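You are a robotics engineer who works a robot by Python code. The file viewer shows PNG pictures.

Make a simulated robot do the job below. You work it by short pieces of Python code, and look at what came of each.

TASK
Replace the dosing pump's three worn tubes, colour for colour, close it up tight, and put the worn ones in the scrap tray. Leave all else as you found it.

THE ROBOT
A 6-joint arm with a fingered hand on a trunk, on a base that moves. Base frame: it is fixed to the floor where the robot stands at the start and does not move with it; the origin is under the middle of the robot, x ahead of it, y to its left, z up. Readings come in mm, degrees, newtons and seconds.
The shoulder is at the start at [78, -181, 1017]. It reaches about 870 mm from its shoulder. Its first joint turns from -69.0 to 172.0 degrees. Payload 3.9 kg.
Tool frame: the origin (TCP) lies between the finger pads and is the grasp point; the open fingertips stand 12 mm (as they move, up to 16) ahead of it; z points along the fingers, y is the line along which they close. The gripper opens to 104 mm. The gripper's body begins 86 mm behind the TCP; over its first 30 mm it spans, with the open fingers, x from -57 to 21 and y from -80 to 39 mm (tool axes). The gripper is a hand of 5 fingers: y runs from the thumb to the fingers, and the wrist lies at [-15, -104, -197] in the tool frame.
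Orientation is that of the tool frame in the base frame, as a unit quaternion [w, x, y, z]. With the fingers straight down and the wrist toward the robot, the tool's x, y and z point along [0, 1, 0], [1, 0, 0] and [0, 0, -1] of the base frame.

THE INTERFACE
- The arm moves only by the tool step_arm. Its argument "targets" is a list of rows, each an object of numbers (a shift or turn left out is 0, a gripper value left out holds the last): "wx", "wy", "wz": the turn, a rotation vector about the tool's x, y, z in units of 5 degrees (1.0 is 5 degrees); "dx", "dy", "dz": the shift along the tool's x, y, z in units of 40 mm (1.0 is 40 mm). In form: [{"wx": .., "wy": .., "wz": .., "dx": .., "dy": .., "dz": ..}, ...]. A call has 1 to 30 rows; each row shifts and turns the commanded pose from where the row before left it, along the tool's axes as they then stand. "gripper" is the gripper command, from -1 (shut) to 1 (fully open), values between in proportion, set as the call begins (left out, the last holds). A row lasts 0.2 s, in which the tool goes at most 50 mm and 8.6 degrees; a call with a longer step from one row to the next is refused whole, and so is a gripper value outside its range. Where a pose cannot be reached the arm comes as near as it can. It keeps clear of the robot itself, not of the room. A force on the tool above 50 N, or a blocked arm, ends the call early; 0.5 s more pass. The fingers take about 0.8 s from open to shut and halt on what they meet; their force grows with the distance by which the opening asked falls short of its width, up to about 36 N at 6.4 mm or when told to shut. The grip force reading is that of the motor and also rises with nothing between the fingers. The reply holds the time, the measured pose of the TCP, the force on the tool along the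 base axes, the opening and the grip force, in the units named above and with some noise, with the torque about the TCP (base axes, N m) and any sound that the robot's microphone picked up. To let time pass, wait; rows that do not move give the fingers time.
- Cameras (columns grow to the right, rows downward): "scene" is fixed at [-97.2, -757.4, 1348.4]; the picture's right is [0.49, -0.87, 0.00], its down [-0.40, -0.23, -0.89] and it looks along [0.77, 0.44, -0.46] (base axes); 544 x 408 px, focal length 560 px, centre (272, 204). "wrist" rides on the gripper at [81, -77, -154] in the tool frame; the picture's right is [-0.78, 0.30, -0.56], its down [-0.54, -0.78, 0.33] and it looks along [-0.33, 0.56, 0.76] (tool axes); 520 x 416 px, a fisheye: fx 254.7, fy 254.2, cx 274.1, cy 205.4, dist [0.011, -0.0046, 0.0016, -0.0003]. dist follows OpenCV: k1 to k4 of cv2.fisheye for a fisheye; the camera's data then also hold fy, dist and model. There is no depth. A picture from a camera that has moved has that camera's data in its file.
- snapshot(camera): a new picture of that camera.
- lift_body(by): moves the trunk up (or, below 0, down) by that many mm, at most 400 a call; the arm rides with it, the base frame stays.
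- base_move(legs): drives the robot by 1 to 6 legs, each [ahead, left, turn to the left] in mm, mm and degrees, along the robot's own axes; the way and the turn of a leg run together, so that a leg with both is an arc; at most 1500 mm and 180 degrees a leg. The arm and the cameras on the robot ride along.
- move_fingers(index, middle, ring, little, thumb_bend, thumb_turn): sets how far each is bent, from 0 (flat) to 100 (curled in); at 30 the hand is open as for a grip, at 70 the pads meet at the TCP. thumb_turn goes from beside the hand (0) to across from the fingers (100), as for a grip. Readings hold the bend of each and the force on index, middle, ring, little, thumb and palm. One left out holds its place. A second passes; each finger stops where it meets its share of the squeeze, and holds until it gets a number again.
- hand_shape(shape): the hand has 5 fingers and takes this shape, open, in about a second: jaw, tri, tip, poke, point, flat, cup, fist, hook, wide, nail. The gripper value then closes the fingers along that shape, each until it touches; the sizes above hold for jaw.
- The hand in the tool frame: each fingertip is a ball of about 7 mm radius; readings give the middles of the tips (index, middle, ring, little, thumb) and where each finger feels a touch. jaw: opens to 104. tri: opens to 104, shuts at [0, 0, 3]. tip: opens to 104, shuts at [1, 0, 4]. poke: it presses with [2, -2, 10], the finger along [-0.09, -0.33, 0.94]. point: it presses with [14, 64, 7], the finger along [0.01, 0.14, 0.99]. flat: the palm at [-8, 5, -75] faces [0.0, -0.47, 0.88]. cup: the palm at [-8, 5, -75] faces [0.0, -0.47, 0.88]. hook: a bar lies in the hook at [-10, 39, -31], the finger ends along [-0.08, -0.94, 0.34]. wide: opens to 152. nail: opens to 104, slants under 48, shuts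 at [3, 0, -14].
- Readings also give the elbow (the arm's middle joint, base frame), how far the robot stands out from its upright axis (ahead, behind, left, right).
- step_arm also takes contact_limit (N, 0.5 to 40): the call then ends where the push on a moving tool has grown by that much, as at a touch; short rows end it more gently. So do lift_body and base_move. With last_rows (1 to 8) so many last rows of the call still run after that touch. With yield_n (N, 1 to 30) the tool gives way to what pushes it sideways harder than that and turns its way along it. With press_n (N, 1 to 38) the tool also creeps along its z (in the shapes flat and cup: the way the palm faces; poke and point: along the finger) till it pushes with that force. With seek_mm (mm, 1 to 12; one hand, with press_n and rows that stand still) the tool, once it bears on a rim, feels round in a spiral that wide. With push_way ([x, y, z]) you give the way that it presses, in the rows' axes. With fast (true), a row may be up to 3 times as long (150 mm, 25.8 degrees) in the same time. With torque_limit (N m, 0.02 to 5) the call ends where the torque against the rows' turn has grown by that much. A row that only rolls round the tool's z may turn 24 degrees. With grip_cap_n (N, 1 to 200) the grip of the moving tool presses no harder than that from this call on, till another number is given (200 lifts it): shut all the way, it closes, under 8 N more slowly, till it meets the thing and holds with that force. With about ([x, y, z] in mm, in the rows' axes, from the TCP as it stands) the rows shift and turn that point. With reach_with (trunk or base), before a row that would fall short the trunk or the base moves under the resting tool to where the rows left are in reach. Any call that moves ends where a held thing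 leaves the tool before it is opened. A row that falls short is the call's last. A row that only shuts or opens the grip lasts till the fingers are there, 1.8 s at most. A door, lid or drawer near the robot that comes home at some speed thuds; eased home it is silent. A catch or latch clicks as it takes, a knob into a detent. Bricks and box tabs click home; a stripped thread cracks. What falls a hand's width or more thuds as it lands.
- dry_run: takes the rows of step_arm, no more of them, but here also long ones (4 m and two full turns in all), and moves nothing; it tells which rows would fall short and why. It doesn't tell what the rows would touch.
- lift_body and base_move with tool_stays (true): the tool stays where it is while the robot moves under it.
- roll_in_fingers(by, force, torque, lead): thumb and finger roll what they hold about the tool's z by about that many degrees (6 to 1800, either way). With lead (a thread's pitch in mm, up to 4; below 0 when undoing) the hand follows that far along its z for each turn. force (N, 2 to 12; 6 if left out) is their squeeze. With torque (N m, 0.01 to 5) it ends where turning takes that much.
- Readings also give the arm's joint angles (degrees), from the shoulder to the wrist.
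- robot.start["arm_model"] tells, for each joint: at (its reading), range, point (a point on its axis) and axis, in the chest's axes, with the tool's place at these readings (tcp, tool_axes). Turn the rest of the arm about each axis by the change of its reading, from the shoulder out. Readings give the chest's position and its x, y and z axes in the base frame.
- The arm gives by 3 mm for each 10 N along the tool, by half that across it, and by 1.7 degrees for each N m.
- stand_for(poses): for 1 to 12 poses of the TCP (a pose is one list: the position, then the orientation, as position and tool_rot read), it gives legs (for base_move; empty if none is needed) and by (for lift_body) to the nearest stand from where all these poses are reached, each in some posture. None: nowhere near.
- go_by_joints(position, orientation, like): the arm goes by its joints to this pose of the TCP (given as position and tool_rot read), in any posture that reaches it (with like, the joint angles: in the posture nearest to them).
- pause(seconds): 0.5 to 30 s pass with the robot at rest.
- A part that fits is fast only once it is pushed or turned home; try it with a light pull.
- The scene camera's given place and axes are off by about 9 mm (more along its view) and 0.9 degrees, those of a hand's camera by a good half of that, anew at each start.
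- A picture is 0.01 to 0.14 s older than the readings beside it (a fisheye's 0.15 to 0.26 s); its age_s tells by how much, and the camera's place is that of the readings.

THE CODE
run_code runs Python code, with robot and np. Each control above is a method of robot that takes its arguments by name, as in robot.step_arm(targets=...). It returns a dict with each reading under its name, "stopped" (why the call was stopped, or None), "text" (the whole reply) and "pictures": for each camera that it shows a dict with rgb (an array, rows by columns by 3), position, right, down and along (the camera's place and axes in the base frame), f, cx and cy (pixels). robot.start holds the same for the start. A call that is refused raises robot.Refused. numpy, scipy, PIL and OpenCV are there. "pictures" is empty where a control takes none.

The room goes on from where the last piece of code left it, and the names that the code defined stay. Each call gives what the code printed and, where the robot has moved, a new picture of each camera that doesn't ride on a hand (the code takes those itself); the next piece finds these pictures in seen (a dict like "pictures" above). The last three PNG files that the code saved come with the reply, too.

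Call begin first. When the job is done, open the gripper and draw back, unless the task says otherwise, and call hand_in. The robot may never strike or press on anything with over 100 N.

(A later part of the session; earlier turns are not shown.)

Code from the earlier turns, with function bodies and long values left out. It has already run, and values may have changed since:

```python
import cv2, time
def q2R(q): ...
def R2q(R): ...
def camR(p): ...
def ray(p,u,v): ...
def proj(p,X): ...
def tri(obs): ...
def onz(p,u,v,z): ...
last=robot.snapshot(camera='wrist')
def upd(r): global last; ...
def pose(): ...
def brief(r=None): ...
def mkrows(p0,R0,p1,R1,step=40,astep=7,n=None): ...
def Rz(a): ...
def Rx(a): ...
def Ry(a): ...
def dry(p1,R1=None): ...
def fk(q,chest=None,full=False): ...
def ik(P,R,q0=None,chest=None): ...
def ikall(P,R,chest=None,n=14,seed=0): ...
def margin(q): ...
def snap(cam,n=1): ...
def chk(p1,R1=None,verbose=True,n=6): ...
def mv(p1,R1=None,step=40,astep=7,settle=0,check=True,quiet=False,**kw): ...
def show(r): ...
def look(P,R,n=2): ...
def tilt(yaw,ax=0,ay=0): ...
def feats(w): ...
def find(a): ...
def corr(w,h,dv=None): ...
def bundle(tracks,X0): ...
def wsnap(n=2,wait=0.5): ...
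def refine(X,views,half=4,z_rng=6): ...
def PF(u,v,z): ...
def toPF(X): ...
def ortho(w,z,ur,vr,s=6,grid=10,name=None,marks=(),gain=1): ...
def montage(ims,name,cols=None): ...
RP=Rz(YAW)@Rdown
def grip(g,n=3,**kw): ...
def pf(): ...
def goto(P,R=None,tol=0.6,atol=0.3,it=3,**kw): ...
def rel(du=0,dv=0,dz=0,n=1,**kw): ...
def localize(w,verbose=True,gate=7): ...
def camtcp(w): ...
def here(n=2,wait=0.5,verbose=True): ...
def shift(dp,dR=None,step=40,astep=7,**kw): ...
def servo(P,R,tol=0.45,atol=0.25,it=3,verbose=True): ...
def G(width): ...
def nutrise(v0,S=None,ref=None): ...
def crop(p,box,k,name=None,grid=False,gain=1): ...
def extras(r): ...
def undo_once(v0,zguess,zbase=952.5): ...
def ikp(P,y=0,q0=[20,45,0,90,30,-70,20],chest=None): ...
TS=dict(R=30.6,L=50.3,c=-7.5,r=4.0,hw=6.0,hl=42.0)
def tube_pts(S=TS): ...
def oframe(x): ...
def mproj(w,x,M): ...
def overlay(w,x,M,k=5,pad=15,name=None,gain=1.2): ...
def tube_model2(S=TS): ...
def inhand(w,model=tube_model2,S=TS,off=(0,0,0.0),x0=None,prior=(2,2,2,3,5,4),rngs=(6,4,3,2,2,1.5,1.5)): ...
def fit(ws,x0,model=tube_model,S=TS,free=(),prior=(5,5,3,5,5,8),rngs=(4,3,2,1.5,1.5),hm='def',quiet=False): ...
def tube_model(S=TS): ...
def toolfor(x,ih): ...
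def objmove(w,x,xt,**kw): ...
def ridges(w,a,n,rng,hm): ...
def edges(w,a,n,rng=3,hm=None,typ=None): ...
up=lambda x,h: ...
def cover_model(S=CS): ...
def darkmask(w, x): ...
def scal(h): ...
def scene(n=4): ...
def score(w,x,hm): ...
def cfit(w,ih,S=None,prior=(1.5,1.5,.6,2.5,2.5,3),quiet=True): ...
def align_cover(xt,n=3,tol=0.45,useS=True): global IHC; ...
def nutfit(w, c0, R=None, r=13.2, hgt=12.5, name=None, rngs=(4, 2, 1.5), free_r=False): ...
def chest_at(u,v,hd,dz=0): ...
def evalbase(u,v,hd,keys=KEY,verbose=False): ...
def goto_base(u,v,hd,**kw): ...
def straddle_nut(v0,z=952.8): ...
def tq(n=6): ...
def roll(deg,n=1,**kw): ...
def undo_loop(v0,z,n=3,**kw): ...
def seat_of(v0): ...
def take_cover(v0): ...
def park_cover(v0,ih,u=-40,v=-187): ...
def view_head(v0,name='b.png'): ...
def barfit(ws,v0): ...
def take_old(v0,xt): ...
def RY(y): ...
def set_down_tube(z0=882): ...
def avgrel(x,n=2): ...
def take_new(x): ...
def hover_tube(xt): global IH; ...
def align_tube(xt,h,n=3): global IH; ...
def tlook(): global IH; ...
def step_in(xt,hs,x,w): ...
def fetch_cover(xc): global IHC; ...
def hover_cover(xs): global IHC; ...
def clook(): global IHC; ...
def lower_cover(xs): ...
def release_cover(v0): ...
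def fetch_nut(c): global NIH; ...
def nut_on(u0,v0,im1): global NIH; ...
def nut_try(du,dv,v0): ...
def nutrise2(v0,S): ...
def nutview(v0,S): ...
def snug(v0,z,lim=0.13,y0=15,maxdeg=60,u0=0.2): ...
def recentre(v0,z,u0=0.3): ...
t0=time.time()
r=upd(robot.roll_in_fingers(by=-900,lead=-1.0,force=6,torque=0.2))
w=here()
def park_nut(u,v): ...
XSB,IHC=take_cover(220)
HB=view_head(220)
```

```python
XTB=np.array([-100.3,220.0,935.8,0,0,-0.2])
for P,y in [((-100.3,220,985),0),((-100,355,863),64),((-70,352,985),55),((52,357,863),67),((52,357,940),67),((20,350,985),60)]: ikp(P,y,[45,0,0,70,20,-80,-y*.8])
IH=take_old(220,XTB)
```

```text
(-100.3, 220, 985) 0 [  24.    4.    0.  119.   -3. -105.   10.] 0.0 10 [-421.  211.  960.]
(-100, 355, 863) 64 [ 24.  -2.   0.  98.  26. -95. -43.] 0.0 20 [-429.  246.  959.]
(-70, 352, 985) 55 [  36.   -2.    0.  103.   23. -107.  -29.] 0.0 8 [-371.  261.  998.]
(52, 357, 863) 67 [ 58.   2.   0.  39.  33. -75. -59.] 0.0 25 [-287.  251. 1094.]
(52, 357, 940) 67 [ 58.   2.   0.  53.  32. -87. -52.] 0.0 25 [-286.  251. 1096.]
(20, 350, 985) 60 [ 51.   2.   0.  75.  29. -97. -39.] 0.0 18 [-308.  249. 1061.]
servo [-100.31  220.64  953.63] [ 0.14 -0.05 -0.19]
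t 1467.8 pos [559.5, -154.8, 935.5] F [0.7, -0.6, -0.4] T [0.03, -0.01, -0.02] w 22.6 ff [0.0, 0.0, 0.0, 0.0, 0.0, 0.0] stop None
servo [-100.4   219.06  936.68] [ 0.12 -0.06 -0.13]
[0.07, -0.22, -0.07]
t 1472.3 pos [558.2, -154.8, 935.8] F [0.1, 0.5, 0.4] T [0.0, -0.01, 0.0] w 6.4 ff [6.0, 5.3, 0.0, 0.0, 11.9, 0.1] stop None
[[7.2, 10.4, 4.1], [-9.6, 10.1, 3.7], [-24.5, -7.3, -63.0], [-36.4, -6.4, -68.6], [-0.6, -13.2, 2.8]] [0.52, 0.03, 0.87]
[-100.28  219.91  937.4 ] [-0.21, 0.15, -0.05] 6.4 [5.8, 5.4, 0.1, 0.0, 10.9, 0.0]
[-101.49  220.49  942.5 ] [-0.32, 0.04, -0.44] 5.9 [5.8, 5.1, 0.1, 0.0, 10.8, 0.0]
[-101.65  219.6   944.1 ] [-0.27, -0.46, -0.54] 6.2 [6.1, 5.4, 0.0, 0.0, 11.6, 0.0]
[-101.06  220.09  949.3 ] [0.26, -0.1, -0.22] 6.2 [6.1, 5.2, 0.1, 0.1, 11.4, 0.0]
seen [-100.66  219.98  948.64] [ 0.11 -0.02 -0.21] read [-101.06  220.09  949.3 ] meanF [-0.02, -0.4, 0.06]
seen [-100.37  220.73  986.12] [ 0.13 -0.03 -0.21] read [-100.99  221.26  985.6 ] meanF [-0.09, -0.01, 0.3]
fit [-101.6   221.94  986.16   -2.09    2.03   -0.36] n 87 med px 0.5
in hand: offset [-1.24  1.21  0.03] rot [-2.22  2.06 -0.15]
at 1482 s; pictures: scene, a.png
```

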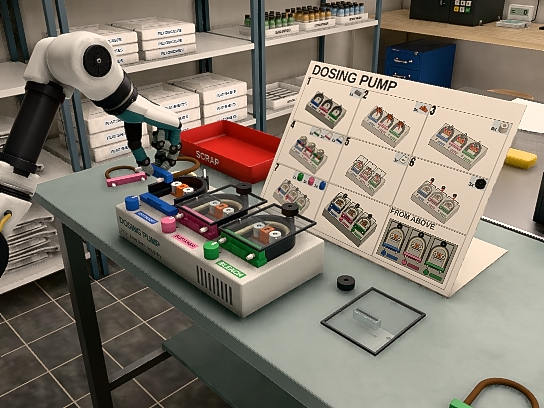

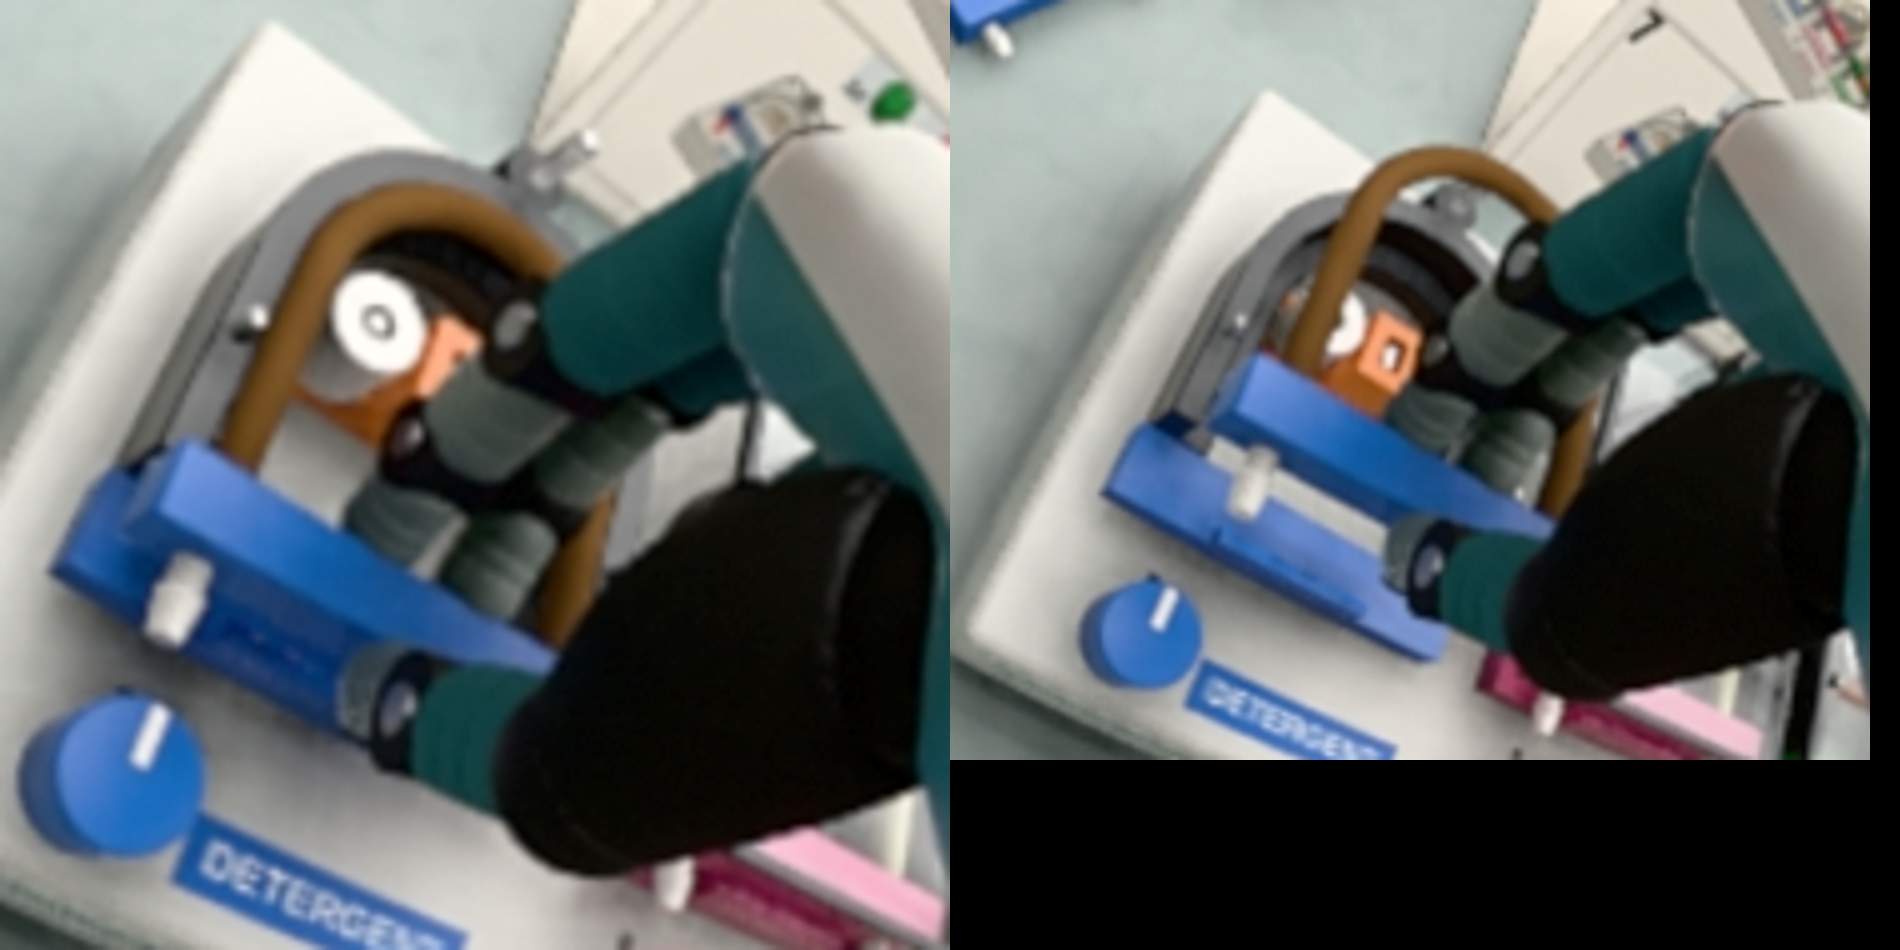

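```python
import inspect
print(brief() if callable(brief) else '')
print(pf())
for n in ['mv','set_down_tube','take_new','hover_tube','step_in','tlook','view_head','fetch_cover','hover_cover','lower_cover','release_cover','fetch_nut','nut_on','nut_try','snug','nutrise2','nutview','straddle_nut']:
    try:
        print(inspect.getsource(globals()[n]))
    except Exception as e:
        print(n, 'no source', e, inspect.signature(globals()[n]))
```

```text
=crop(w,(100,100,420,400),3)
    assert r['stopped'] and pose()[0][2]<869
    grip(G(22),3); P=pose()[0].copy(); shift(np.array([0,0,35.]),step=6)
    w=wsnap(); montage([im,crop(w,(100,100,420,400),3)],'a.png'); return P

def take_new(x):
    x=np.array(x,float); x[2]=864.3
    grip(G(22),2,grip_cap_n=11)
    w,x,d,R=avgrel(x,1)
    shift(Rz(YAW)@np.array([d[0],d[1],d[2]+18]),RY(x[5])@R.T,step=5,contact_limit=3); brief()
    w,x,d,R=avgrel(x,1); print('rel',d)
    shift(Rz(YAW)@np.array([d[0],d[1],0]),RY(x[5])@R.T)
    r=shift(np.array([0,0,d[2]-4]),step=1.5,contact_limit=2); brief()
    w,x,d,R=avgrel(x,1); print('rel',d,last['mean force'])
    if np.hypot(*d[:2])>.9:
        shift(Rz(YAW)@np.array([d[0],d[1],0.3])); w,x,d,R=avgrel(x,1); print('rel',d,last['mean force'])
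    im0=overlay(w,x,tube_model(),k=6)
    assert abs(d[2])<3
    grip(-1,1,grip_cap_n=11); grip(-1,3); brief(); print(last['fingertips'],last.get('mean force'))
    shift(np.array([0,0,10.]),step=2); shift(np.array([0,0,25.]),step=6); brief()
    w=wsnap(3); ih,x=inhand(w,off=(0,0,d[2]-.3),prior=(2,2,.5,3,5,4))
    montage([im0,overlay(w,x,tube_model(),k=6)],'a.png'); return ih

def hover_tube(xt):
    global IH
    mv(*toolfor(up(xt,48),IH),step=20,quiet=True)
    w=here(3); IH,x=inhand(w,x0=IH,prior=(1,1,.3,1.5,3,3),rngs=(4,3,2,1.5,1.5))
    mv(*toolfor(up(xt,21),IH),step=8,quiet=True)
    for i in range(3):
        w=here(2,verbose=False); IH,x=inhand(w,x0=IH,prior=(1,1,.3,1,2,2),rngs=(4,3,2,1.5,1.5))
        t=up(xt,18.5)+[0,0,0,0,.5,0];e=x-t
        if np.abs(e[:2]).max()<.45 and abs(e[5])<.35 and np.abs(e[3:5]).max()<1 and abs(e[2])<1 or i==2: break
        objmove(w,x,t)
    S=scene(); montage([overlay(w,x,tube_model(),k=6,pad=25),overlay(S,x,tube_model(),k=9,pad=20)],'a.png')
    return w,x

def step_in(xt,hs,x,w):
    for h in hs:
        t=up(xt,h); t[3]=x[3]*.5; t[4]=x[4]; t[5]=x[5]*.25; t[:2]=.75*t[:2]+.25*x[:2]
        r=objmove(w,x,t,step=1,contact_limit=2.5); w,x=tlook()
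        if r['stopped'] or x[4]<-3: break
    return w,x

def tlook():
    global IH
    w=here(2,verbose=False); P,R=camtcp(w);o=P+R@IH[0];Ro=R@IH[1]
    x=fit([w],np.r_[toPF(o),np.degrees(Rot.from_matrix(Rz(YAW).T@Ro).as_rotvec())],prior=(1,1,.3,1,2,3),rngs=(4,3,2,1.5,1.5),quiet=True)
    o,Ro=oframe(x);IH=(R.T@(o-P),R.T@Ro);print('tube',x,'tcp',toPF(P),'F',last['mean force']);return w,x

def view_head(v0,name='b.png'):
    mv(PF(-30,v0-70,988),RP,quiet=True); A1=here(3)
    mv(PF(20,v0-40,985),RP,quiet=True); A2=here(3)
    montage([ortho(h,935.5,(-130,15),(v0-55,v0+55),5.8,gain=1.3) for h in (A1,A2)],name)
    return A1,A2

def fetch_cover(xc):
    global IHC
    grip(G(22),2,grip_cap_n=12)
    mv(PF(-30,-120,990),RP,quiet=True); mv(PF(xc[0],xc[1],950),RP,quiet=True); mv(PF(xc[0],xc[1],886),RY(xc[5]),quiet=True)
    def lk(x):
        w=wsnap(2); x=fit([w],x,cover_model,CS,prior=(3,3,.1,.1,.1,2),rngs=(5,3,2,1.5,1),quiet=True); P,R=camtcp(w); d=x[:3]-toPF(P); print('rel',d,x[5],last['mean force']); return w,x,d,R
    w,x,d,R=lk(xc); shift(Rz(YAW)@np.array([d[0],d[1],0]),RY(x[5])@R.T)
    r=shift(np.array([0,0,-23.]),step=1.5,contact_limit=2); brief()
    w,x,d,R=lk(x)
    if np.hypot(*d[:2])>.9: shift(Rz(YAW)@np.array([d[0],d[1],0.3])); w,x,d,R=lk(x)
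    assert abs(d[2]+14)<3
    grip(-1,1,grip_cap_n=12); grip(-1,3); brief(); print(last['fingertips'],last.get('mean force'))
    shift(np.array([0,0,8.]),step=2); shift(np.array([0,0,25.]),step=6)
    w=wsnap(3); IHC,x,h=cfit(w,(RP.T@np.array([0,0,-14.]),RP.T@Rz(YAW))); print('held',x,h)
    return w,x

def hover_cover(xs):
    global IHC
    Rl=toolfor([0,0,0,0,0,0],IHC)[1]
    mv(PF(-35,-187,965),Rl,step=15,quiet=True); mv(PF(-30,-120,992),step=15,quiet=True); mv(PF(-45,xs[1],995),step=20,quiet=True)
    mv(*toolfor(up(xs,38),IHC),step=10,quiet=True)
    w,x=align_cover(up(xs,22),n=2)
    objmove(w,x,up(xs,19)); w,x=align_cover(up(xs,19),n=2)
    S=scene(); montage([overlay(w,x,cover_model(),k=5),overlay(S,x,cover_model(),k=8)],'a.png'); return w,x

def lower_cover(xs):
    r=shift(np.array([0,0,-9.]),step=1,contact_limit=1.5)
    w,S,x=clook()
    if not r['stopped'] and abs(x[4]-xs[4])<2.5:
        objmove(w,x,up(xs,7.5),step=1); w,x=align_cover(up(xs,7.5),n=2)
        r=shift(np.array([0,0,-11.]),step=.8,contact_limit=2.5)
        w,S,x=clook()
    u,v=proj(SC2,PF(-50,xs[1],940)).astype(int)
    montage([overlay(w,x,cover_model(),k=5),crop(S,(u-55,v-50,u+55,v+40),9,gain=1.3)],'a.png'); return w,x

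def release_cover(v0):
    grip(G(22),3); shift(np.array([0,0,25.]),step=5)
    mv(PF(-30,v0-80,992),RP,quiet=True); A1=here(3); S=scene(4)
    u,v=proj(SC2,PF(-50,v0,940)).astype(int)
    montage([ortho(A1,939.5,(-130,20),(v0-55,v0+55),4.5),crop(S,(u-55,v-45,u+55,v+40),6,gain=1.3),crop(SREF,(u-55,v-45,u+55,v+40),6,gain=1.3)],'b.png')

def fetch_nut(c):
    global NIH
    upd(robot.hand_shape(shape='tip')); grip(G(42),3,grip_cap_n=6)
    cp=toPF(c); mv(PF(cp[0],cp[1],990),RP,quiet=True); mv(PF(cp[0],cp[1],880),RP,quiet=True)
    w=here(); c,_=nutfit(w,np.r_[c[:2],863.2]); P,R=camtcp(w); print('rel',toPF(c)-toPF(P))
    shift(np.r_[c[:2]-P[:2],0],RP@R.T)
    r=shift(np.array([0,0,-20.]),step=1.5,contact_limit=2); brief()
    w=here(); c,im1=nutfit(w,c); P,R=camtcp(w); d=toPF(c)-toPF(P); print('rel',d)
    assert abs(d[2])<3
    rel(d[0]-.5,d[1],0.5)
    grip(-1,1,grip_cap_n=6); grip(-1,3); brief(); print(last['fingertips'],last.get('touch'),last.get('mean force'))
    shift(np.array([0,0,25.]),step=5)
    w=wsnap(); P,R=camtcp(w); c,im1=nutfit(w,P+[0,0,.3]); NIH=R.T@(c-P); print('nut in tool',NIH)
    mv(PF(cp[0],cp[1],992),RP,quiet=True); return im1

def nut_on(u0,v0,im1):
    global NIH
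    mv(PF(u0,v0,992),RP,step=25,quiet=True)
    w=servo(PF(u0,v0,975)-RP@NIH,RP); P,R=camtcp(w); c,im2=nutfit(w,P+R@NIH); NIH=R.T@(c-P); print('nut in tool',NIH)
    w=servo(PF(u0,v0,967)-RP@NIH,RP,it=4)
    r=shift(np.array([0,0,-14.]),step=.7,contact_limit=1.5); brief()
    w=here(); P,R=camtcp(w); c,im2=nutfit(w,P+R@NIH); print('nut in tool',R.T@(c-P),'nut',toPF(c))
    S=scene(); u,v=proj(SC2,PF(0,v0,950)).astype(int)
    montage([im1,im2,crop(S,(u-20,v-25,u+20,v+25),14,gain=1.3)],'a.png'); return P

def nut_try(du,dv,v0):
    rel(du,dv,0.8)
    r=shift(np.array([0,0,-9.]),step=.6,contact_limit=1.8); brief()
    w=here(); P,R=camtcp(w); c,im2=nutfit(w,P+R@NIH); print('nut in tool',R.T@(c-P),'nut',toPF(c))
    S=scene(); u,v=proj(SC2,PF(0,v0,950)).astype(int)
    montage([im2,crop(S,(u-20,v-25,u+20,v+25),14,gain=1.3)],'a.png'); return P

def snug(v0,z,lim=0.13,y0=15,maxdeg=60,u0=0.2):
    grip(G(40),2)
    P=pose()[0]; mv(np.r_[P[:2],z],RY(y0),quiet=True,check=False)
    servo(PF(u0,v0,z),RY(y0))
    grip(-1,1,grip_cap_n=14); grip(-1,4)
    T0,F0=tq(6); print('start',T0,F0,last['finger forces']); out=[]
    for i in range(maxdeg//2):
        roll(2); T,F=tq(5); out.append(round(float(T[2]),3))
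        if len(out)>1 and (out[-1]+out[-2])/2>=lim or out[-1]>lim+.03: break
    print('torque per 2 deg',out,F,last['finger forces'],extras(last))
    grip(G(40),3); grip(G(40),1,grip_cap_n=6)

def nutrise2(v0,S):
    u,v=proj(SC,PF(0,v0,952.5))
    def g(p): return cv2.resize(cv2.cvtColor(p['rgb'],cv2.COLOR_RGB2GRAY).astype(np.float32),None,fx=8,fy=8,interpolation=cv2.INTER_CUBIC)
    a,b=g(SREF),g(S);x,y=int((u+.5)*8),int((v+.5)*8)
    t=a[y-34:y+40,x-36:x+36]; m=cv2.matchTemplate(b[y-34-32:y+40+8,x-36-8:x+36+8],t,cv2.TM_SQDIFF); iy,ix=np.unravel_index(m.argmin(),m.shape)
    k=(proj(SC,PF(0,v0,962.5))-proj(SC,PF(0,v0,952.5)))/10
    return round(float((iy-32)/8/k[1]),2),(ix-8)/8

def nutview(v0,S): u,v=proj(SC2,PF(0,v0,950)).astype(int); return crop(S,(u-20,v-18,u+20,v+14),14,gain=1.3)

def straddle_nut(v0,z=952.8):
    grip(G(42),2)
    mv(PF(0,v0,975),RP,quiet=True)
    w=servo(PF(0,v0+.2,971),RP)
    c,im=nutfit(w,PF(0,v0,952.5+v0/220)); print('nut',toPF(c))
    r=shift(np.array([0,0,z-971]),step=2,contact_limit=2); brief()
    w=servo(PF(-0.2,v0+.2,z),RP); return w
at 1482 s; pictures: none, as the robot has not moved
```

```python
print(pf(), last['opening'] if 'opening' in last else list(last.keys()))
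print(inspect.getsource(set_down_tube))
mv(PF(-70,352,985),RY(55),step=20)
w=wsnap(2); S=scene(2)
montage([crop(w,(0,0,520,416),1.7),crop(S,(0,0,544,408),1.7)],'a.png')
```

```text
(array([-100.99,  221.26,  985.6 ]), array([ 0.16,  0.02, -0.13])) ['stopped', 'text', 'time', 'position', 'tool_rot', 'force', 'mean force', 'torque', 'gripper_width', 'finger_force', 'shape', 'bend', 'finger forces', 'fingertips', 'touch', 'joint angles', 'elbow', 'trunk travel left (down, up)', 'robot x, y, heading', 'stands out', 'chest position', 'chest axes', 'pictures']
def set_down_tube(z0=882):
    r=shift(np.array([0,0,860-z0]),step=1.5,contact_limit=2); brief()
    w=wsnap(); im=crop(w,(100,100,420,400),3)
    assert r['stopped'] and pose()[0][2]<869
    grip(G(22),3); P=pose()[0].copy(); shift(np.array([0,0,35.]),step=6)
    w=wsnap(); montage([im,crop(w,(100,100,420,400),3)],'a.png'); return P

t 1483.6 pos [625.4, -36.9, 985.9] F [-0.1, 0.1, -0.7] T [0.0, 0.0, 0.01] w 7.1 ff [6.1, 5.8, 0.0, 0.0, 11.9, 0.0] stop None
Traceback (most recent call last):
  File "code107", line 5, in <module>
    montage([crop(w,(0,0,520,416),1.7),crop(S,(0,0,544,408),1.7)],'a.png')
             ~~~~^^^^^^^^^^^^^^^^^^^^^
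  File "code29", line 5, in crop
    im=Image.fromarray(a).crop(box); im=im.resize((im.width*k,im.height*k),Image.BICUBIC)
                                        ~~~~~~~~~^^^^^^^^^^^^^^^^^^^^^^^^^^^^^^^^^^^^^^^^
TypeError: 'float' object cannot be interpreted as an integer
at 1484 s; pictures: scene
```

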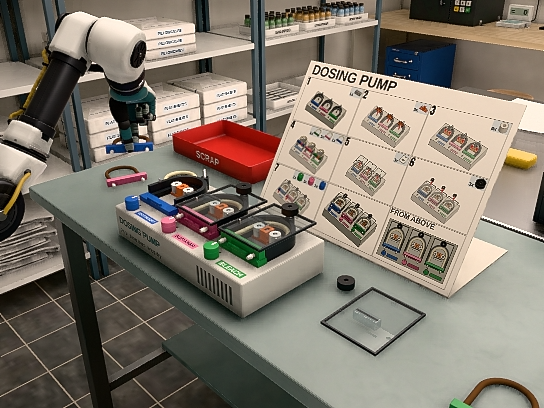

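```python
montage([crop(w,(0,0,520,416),2),ortho(w,850,(-190,200),(250,600),2.2)],'a.png')
```

```text
at 1484 s; pictures: none, as the robot has not moved
```

View a.png

```text
The path a.png is not an absolute path, it should start with `/`. Maybe you meant /a.png?
```

```python
montage([crop(w,(0,0,520,416),2)],'a.png')
montage([ortho(w,850,(-190,200),(250,600),2.0)],'b.png')
```

```text
at 1484 s; pictures: a.png, b.png
```

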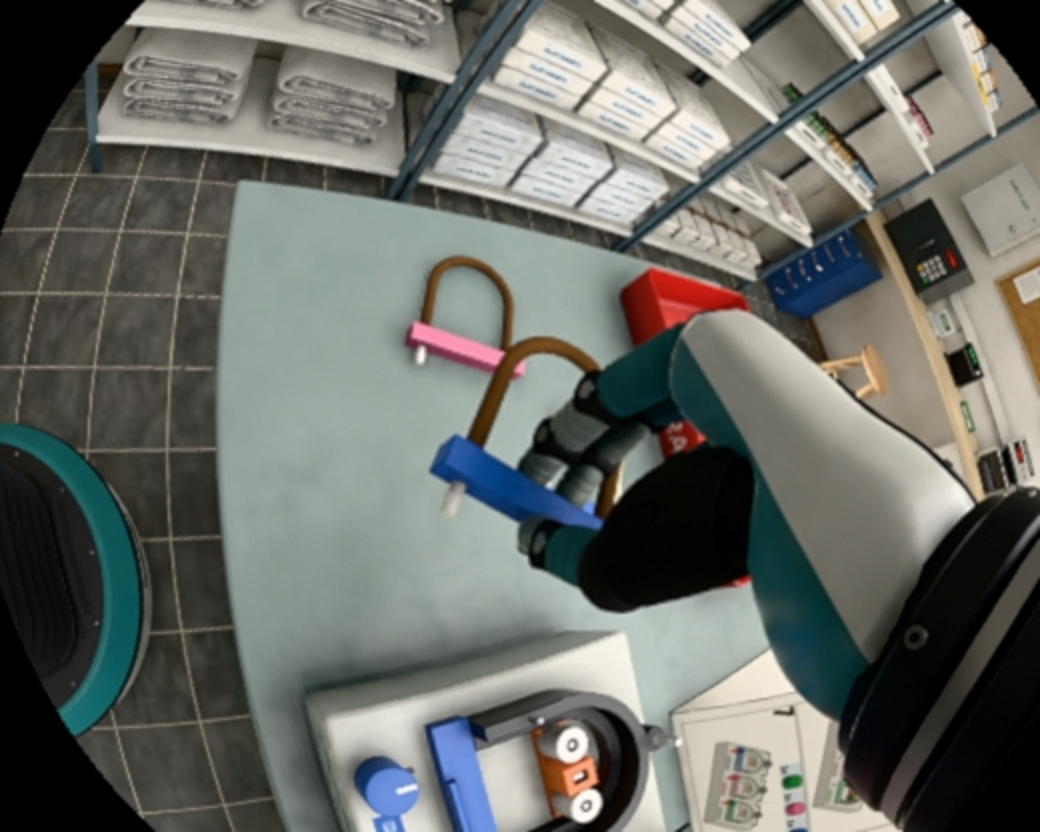

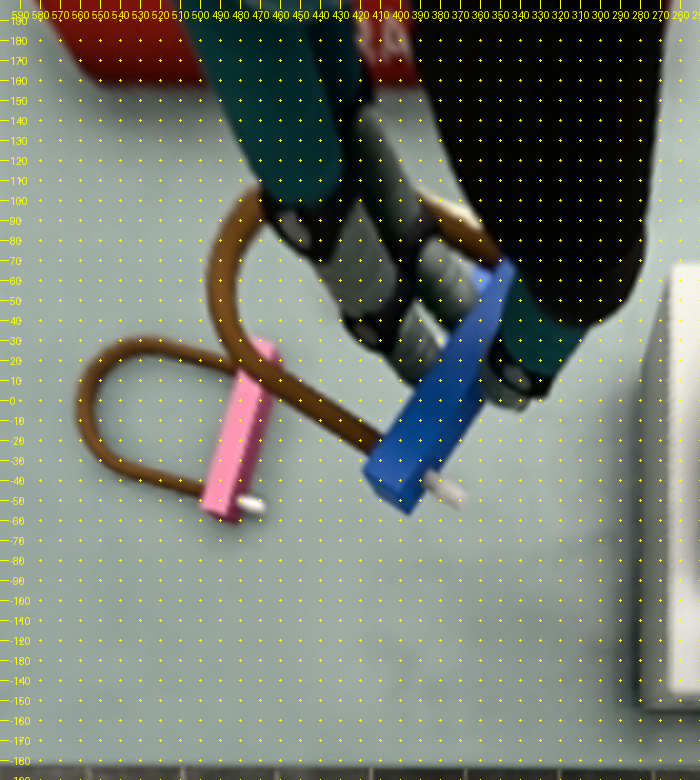

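```python
mv(PF(-100,355,930),RY(64),step=15)
mv(PF(-100,355,882),RY(64),step=10,contact_limit=4)
print(pf())
OLDB=set_down_tube()
print(toPF(OLDB))
```

```text
t 1485.9 pos [595.8, -27.5, 928.9] F [0.0, 0.1, -0.1] T [0.04, 0.03, -0.03] w 0.0 ff [0.0, 0.0, 0.1, 0.0, 0.0, 0.0] stop stopped in row 5: the held thing left the tool; the commanded pose is now the measured one
  >> ['stopped in row 5: the held thing left the tool; the commanded pose is now the measured one']
t 1488.2 pos [598.8, -25.7, 881.8] F [-0.4, 0.1, -0.1] T [-0.04, 0.0, 0.0] w 0.0 ff [0.1, 0.0, 0.0, 0.1, 0.1, 0.0] stop None
(array([-99.19, 355.36, 881.8 ]), array([ 0.05,  0.27, 63.89]))
  >> ["stopped in row 15: the force on the tool changed by as much as was asked; the commanded pose now lies on the row's line, as far along as the tool got"]
t 1492.0 pos [598.1, -26.2, 862.1] F [0.3, 1.1, 0.1] T [-0.02, 0.03, -0.01] w 0.0 ff [0.0, 0.0, 0.1, 0.0, 0.0, 0.0] stop stopped in row 15: the force on the tool changed by as much as was asked; the commanded pose now lies on the row's line, as far along as the tool got
[-99.65 354.8  862.3 ]
at 1496 s; pictures: scene, a.png
```

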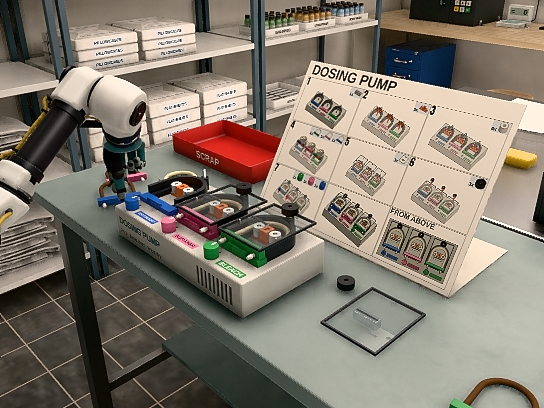

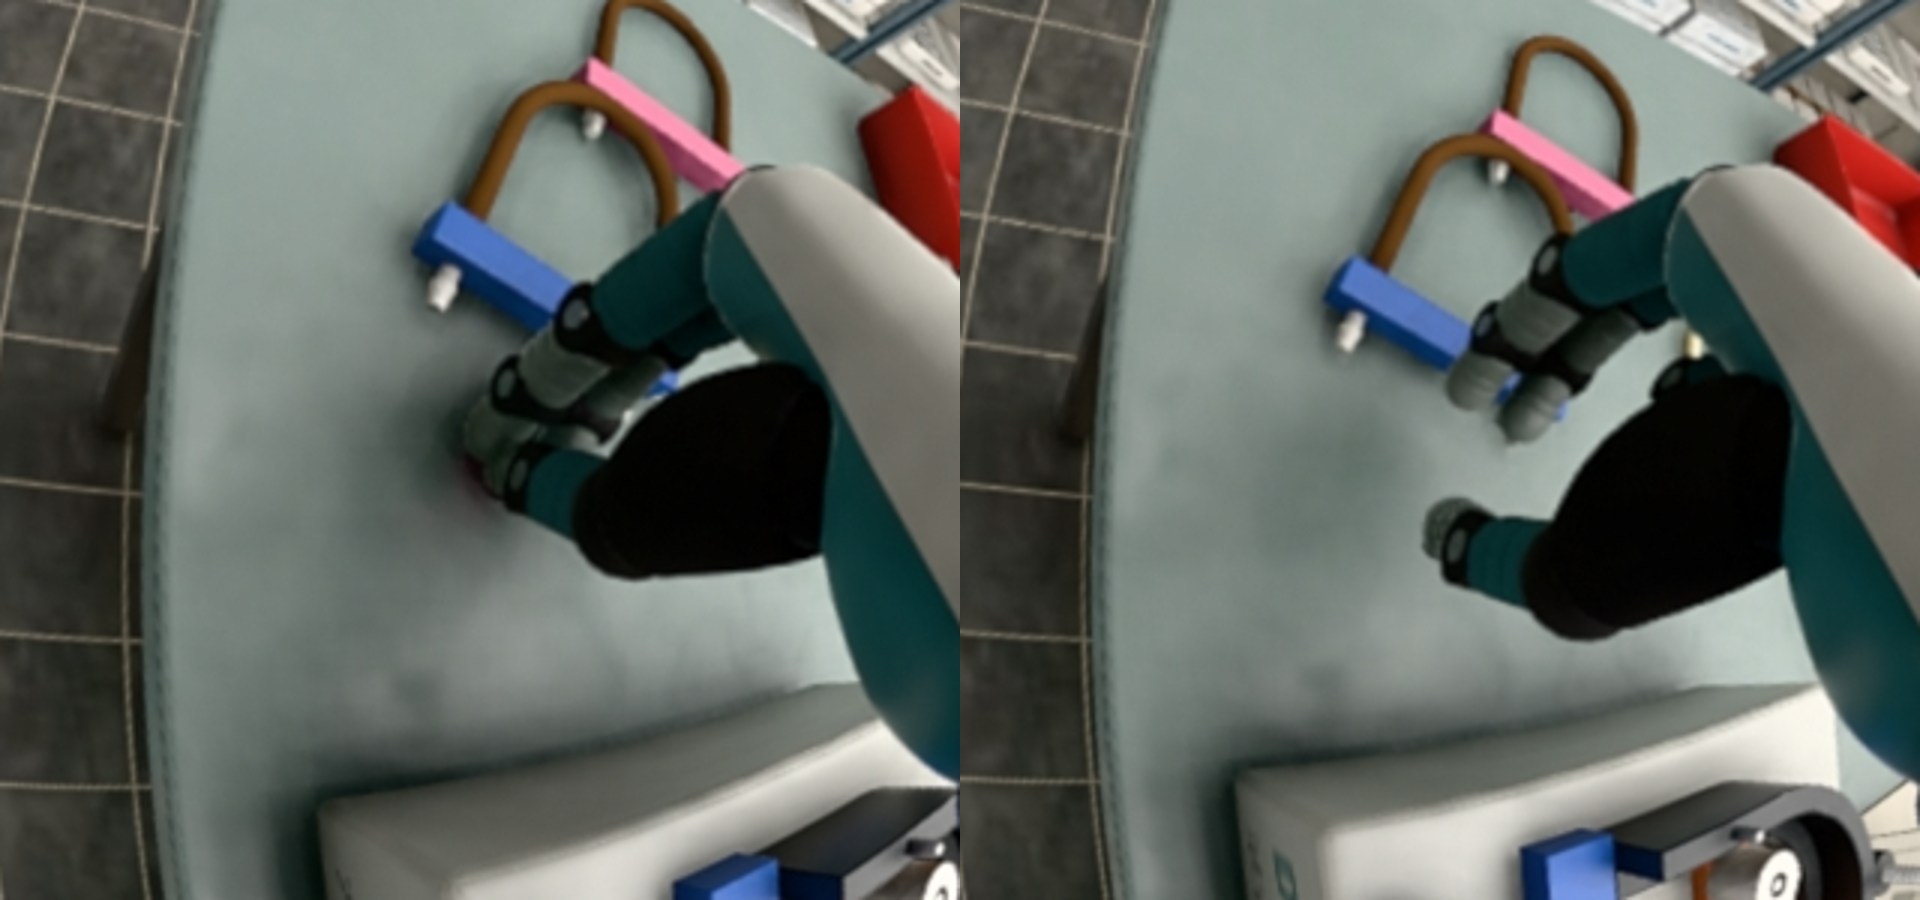

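```python
mv(PF(-60,355,940),RY(64),step=15,quiet=True)
w1=wsnap(3)
mv(PF(52,357,935),RY(67),step=15)
w=wsnap(3)
x=fit([w],[52,357,864.5,0,0,67],prior=(5,5,2,.5,.5,5),rngs=(6,4,3,2,1.5))
print(x)
montage([ortho(w1,860,(-190,200),(250,600),2.0,grid=20),overlay(w,x,tube_model(),k=6)],'a.png')
```

```text
t 1500.2 pos [745.8, -64.6, 934.8] F [-0.5, 0.2, 0.4] T [0.0, 0.0, 0.02] w 21.7 ff [0.0, 0.0, 0.1, 0.0, 0.1, 0.0] stop None
fit [ 51.09 356.35 864.3   -0.01  -0.07  67.36] n 154 med px 0.23
[ 51.09 356.35 864.3   -0.01  -0.07  67.36]
at 1501 s; pictures: scene, a.png
```

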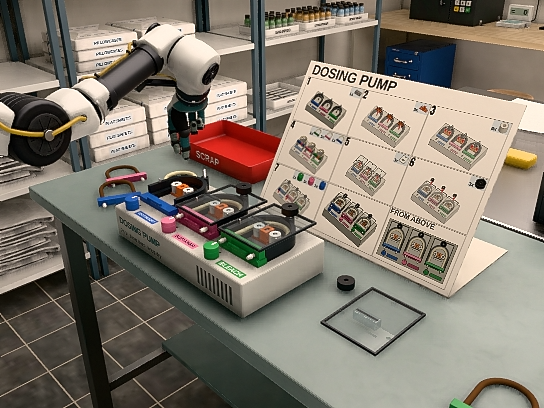

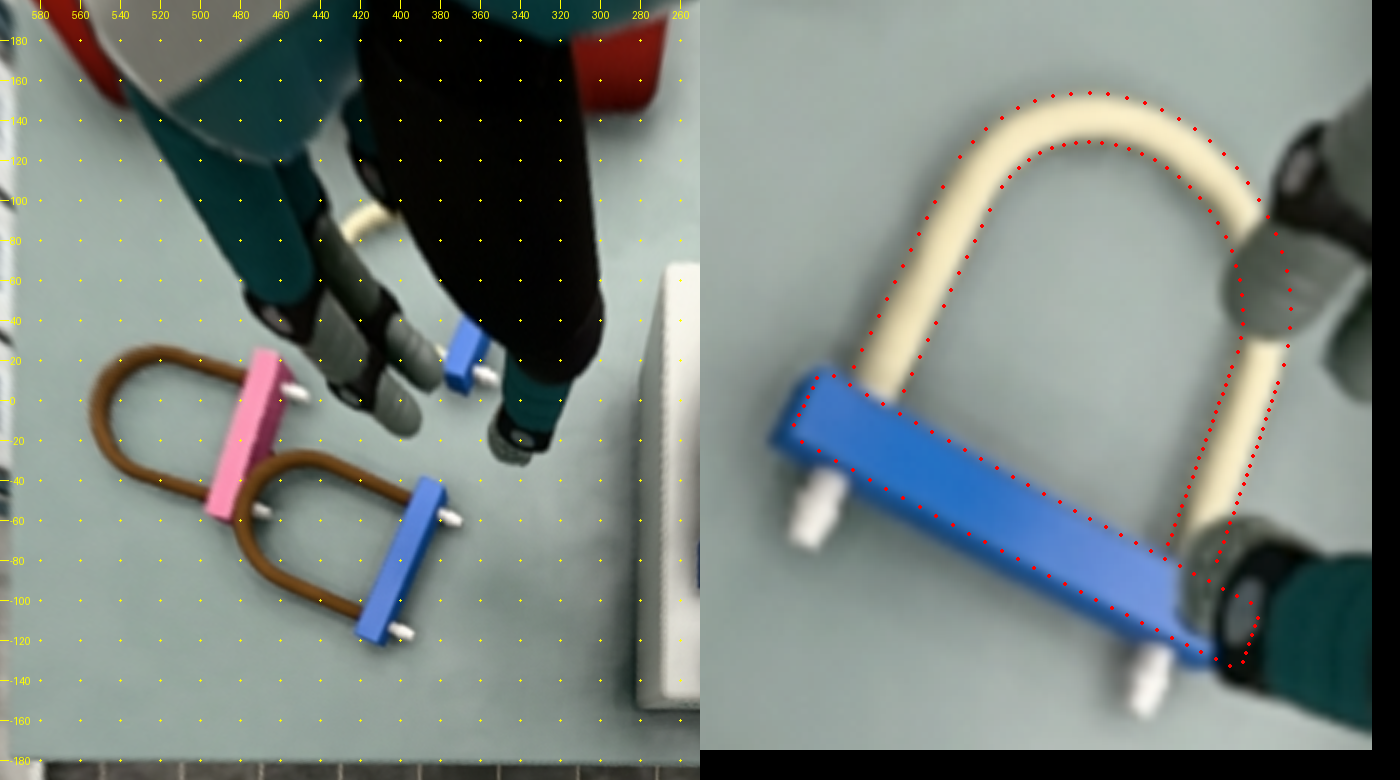

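```python
mv(PF(x[0],x[1],900),RY(x[5]),step=10,quiet=True)
IH=take_new(x)
print(IH[0], last['gripper_width'], last['finger forces'])
```

```text
t 1504.0 pos [743.1, -68.0, 882.8] F [0.7, 0.2, 0.0] T [-0.01, 0.01, -0.03] w 21.7 ff [0.0, 0.0, 0.0, 0.0, 0.0, 0.0] stop None
rel [ -0.61   0.14 -19.62]
  >> ["stopped in row 16: the force on the tool changed by as much as was asked; the commanded pose now lies on the row's line, as far along as the tool got"]
t 1509.5 pos [742.2, -66.9, 862.1] F [1.0, -0.4, 0.2] T [0.0, 0.02, -0.03] w 22.0 ff [0.1, 0.1, 0.1, 0.0, 0.4, 0.0] stop stopped in row 16: the force on the tool changed by as much as was asked; the commanded pose now lies on the row's line, as far along as the tool got
rel [ 0.67 -0.4   1.62] [0.0, -0.16, 0.55]
t 1511.8 pos [742.1, -66.9, 862.1] F [-0.5, -0.6, -0.5] T [0.02, 0.02, -0.01] w 7.5 ff [6.2, 4.4, 0.0, 0.0, 10.4, 0.0] stop None
[[9.5, 8.4, 3.9], [-8.8, 10.0, 4.1], [-25.3, -7.5, -62.9], [-36.6, -7.2, -67.6], [1.1, -13.8, 3.0]] [0.03, 0.03, 0.53]
  >> ['stopped in row 5: the held thing left the tool; the commanded pose is now the measured one']
t 1515.1 pos [740.1, -68.6, 897.4] F [-0.7, 0.2, -0.9] T [0.0, -0.01, -0.02] w 0.1 ff [0.0, 0.0, 0.0, 0.1, 0.0, 0.0] stop stopped in row 5: the held thing left the tool; the commanded pose is now the measured one
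fit [ 48.67 354.04 898.17  -7.35   6.47  69.91] n 44 med px 0.7
in hand: offset [-1.63  0.22  1.23] rot [-2.46  9.05  3.14]
[ 0.22 -1.63 -1.23] 0.1 [0.0, 0.0, 0.0, 0.0, 0.0, 0.0]
at 1516 s; pictures: scene, a.png
```

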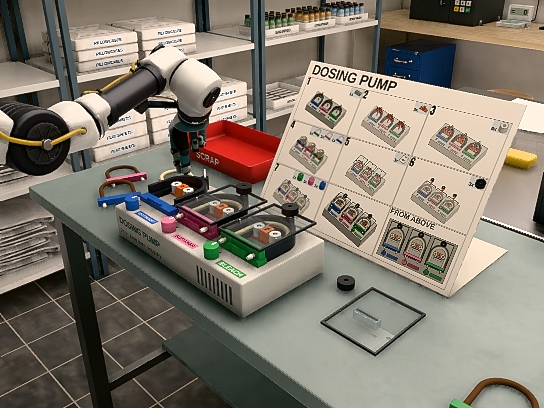

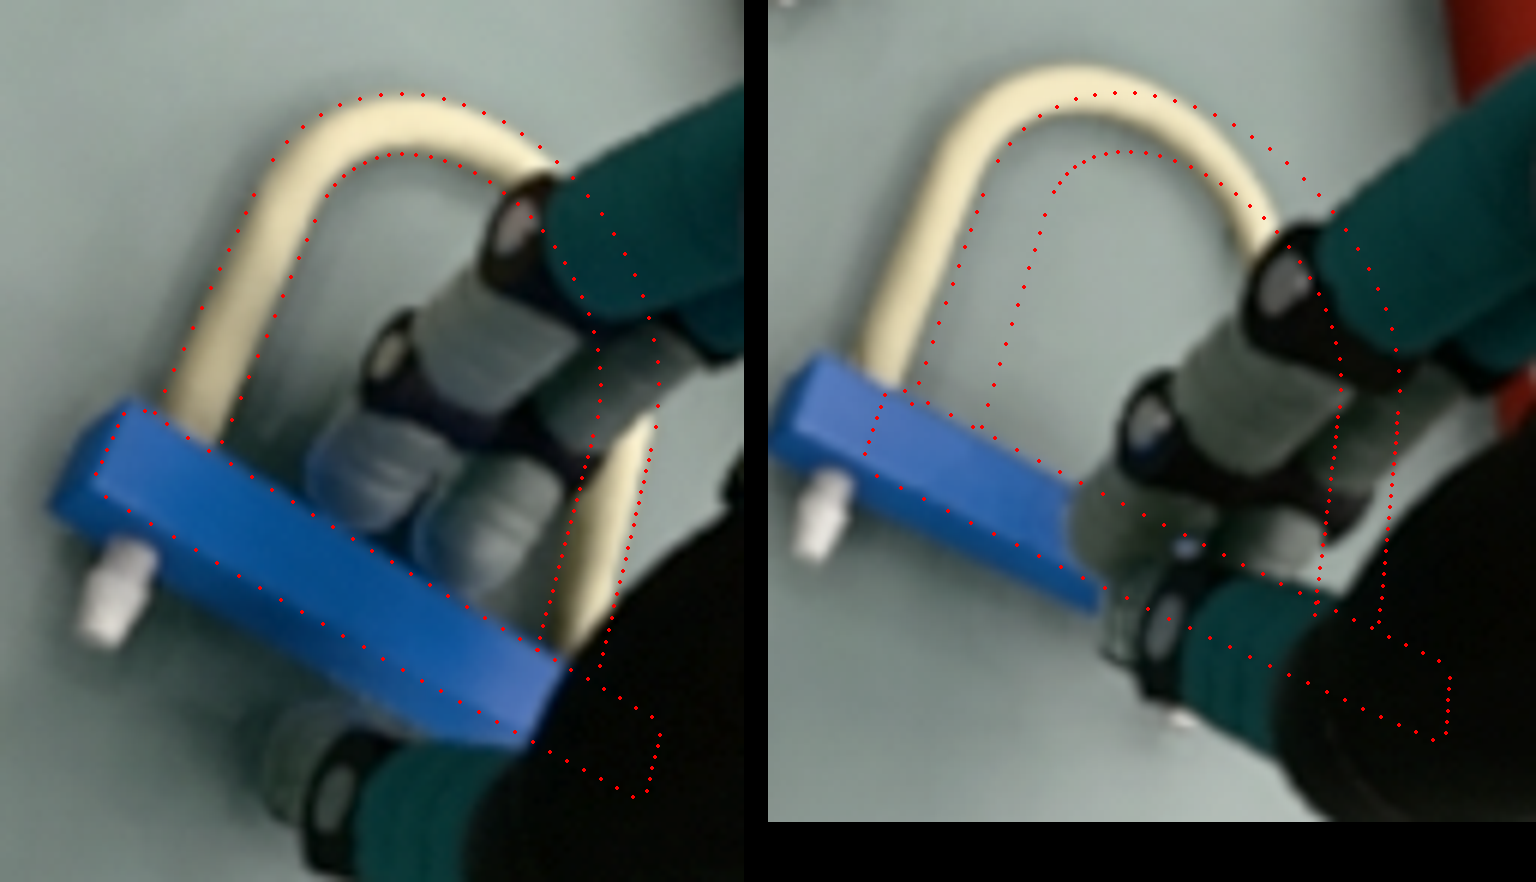

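```python
print(last['text'])
grip(G(22),3)
w=wsnap(3)
x=fit([w],[51,356,864.3,0,0,67],prior=(6,6,.5,.5,.5,6),rngs=(8,6,4,3,2,1.5))
montage([overlay(w,x,tube_model(),k=6)],'a.png')
```

```text
time: 1515.7
position: [740.2, -68.6, 897.6]
tool_rot: [0.001, 0.338, 0.941, 0.001]
force: [0.2, -0.2, 0.3]
mean force: [-0.05, 0.02, 0.16]
torque: [0.0, -0.05, 0.02]
gripper_width: 0.1
finger_force: 11.3
shape: tri
bend: [71.0, 71.0, 97.0, 98.0, 71.0, 100.0]
finger forces: [0.0, 0.0, 0.0, 0.0, 0.0, 0.0]
fingertips: [[8.8, 2.0, 3.6], [-7.9, 1.7, 3.0], [-24.5, -6.9, -57.9], [-36.8, -8.5, -64.2], [0.7, -5.0, 1.9]]
joint angles: [55.2, 2.2, 0.0, 50.6, 31.6, -82.4, -54.2]
elbow: [382.3, -73.5, 1079.6]
trunk travel left (down, up): [-358.0, 99.0]
robot x, y, heading: [94.8, 139.9, -4.2]
stands out: [723.0, 320.0, 289.0, 307.0]
chest position: [76.0, 141.4, 1255.0]
chest axes: [[0.997, -0.0715, -0.0296], [0.0716, 0.9974, 0.0021], [0.0293, -0.0042, 0.9996]]
fit [ 54.78 362.78 865.38   1.33  -2.52  78.5 ] n 93 med px 0.72
at 1518 s; pictures: scene, a.png
```

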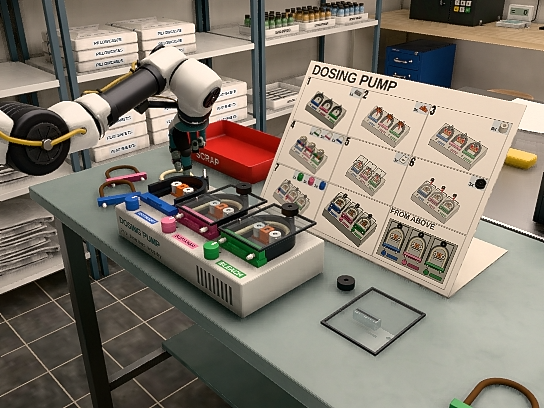

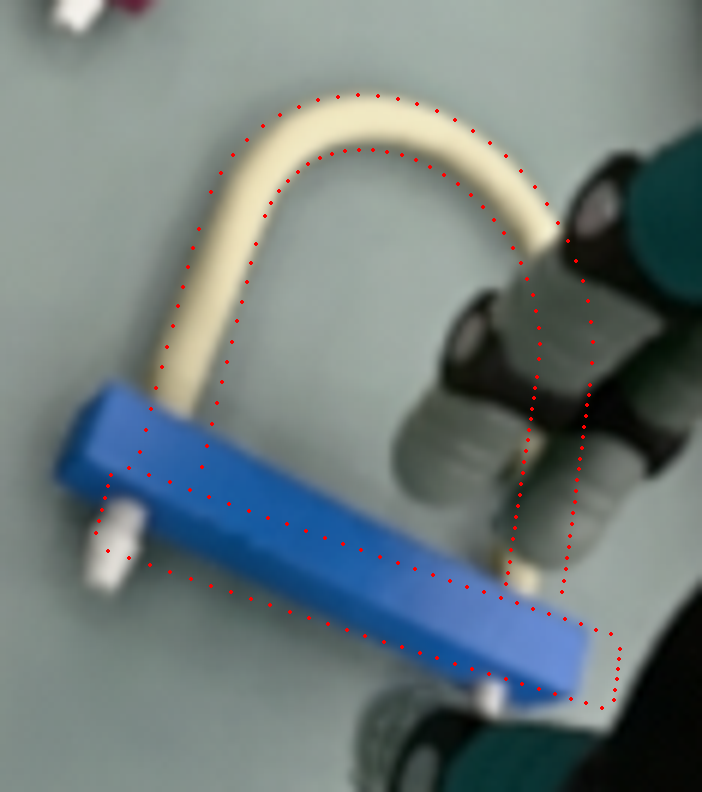

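```python
print(TS); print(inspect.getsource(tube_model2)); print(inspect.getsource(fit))
x=fit([w],[50,368,864.3,0,0,67],prior=(6,6,.2,.2,.2,4),rngs=(8,6,4,3,2,1.5))
montage([overlay(w,x,tube_model(),k=6)],'a.png')
```

```text
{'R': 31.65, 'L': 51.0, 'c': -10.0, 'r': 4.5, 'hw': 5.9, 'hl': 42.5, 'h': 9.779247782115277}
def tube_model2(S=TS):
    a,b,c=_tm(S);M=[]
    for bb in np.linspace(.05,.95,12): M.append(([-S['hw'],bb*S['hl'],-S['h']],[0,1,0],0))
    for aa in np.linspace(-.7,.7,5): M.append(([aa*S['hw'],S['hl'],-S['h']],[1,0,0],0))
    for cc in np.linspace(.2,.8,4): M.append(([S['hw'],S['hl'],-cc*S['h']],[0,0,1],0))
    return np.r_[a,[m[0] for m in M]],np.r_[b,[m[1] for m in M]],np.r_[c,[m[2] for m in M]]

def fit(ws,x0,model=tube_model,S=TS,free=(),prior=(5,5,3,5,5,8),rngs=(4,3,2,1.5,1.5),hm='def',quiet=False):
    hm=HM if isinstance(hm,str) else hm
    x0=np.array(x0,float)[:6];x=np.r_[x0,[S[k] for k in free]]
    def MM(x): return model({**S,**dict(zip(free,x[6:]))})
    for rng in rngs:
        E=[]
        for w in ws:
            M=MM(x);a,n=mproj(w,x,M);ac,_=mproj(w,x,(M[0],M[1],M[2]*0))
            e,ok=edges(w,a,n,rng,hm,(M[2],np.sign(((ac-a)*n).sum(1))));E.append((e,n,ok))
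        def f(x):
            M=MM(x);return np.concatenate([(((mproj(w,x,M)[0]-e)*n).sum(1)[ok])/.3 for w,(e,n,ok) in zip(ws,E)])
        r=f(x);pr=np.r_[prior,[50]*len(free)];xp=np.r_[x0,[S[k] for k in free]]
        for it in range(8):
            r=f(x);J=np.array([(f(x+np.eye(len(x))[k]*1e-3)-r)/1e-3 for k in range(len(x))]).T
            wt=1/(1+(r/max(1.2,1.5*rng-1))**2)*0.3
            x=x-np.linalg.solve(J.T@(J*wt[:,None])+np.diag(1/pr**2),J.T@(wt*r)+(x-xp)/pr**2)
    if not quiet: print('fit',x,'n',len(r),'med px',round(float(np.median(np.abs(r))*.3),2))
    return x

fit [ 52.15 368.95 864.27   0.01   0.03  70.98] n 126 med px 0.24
at 1518 s; pictures: a.png
```

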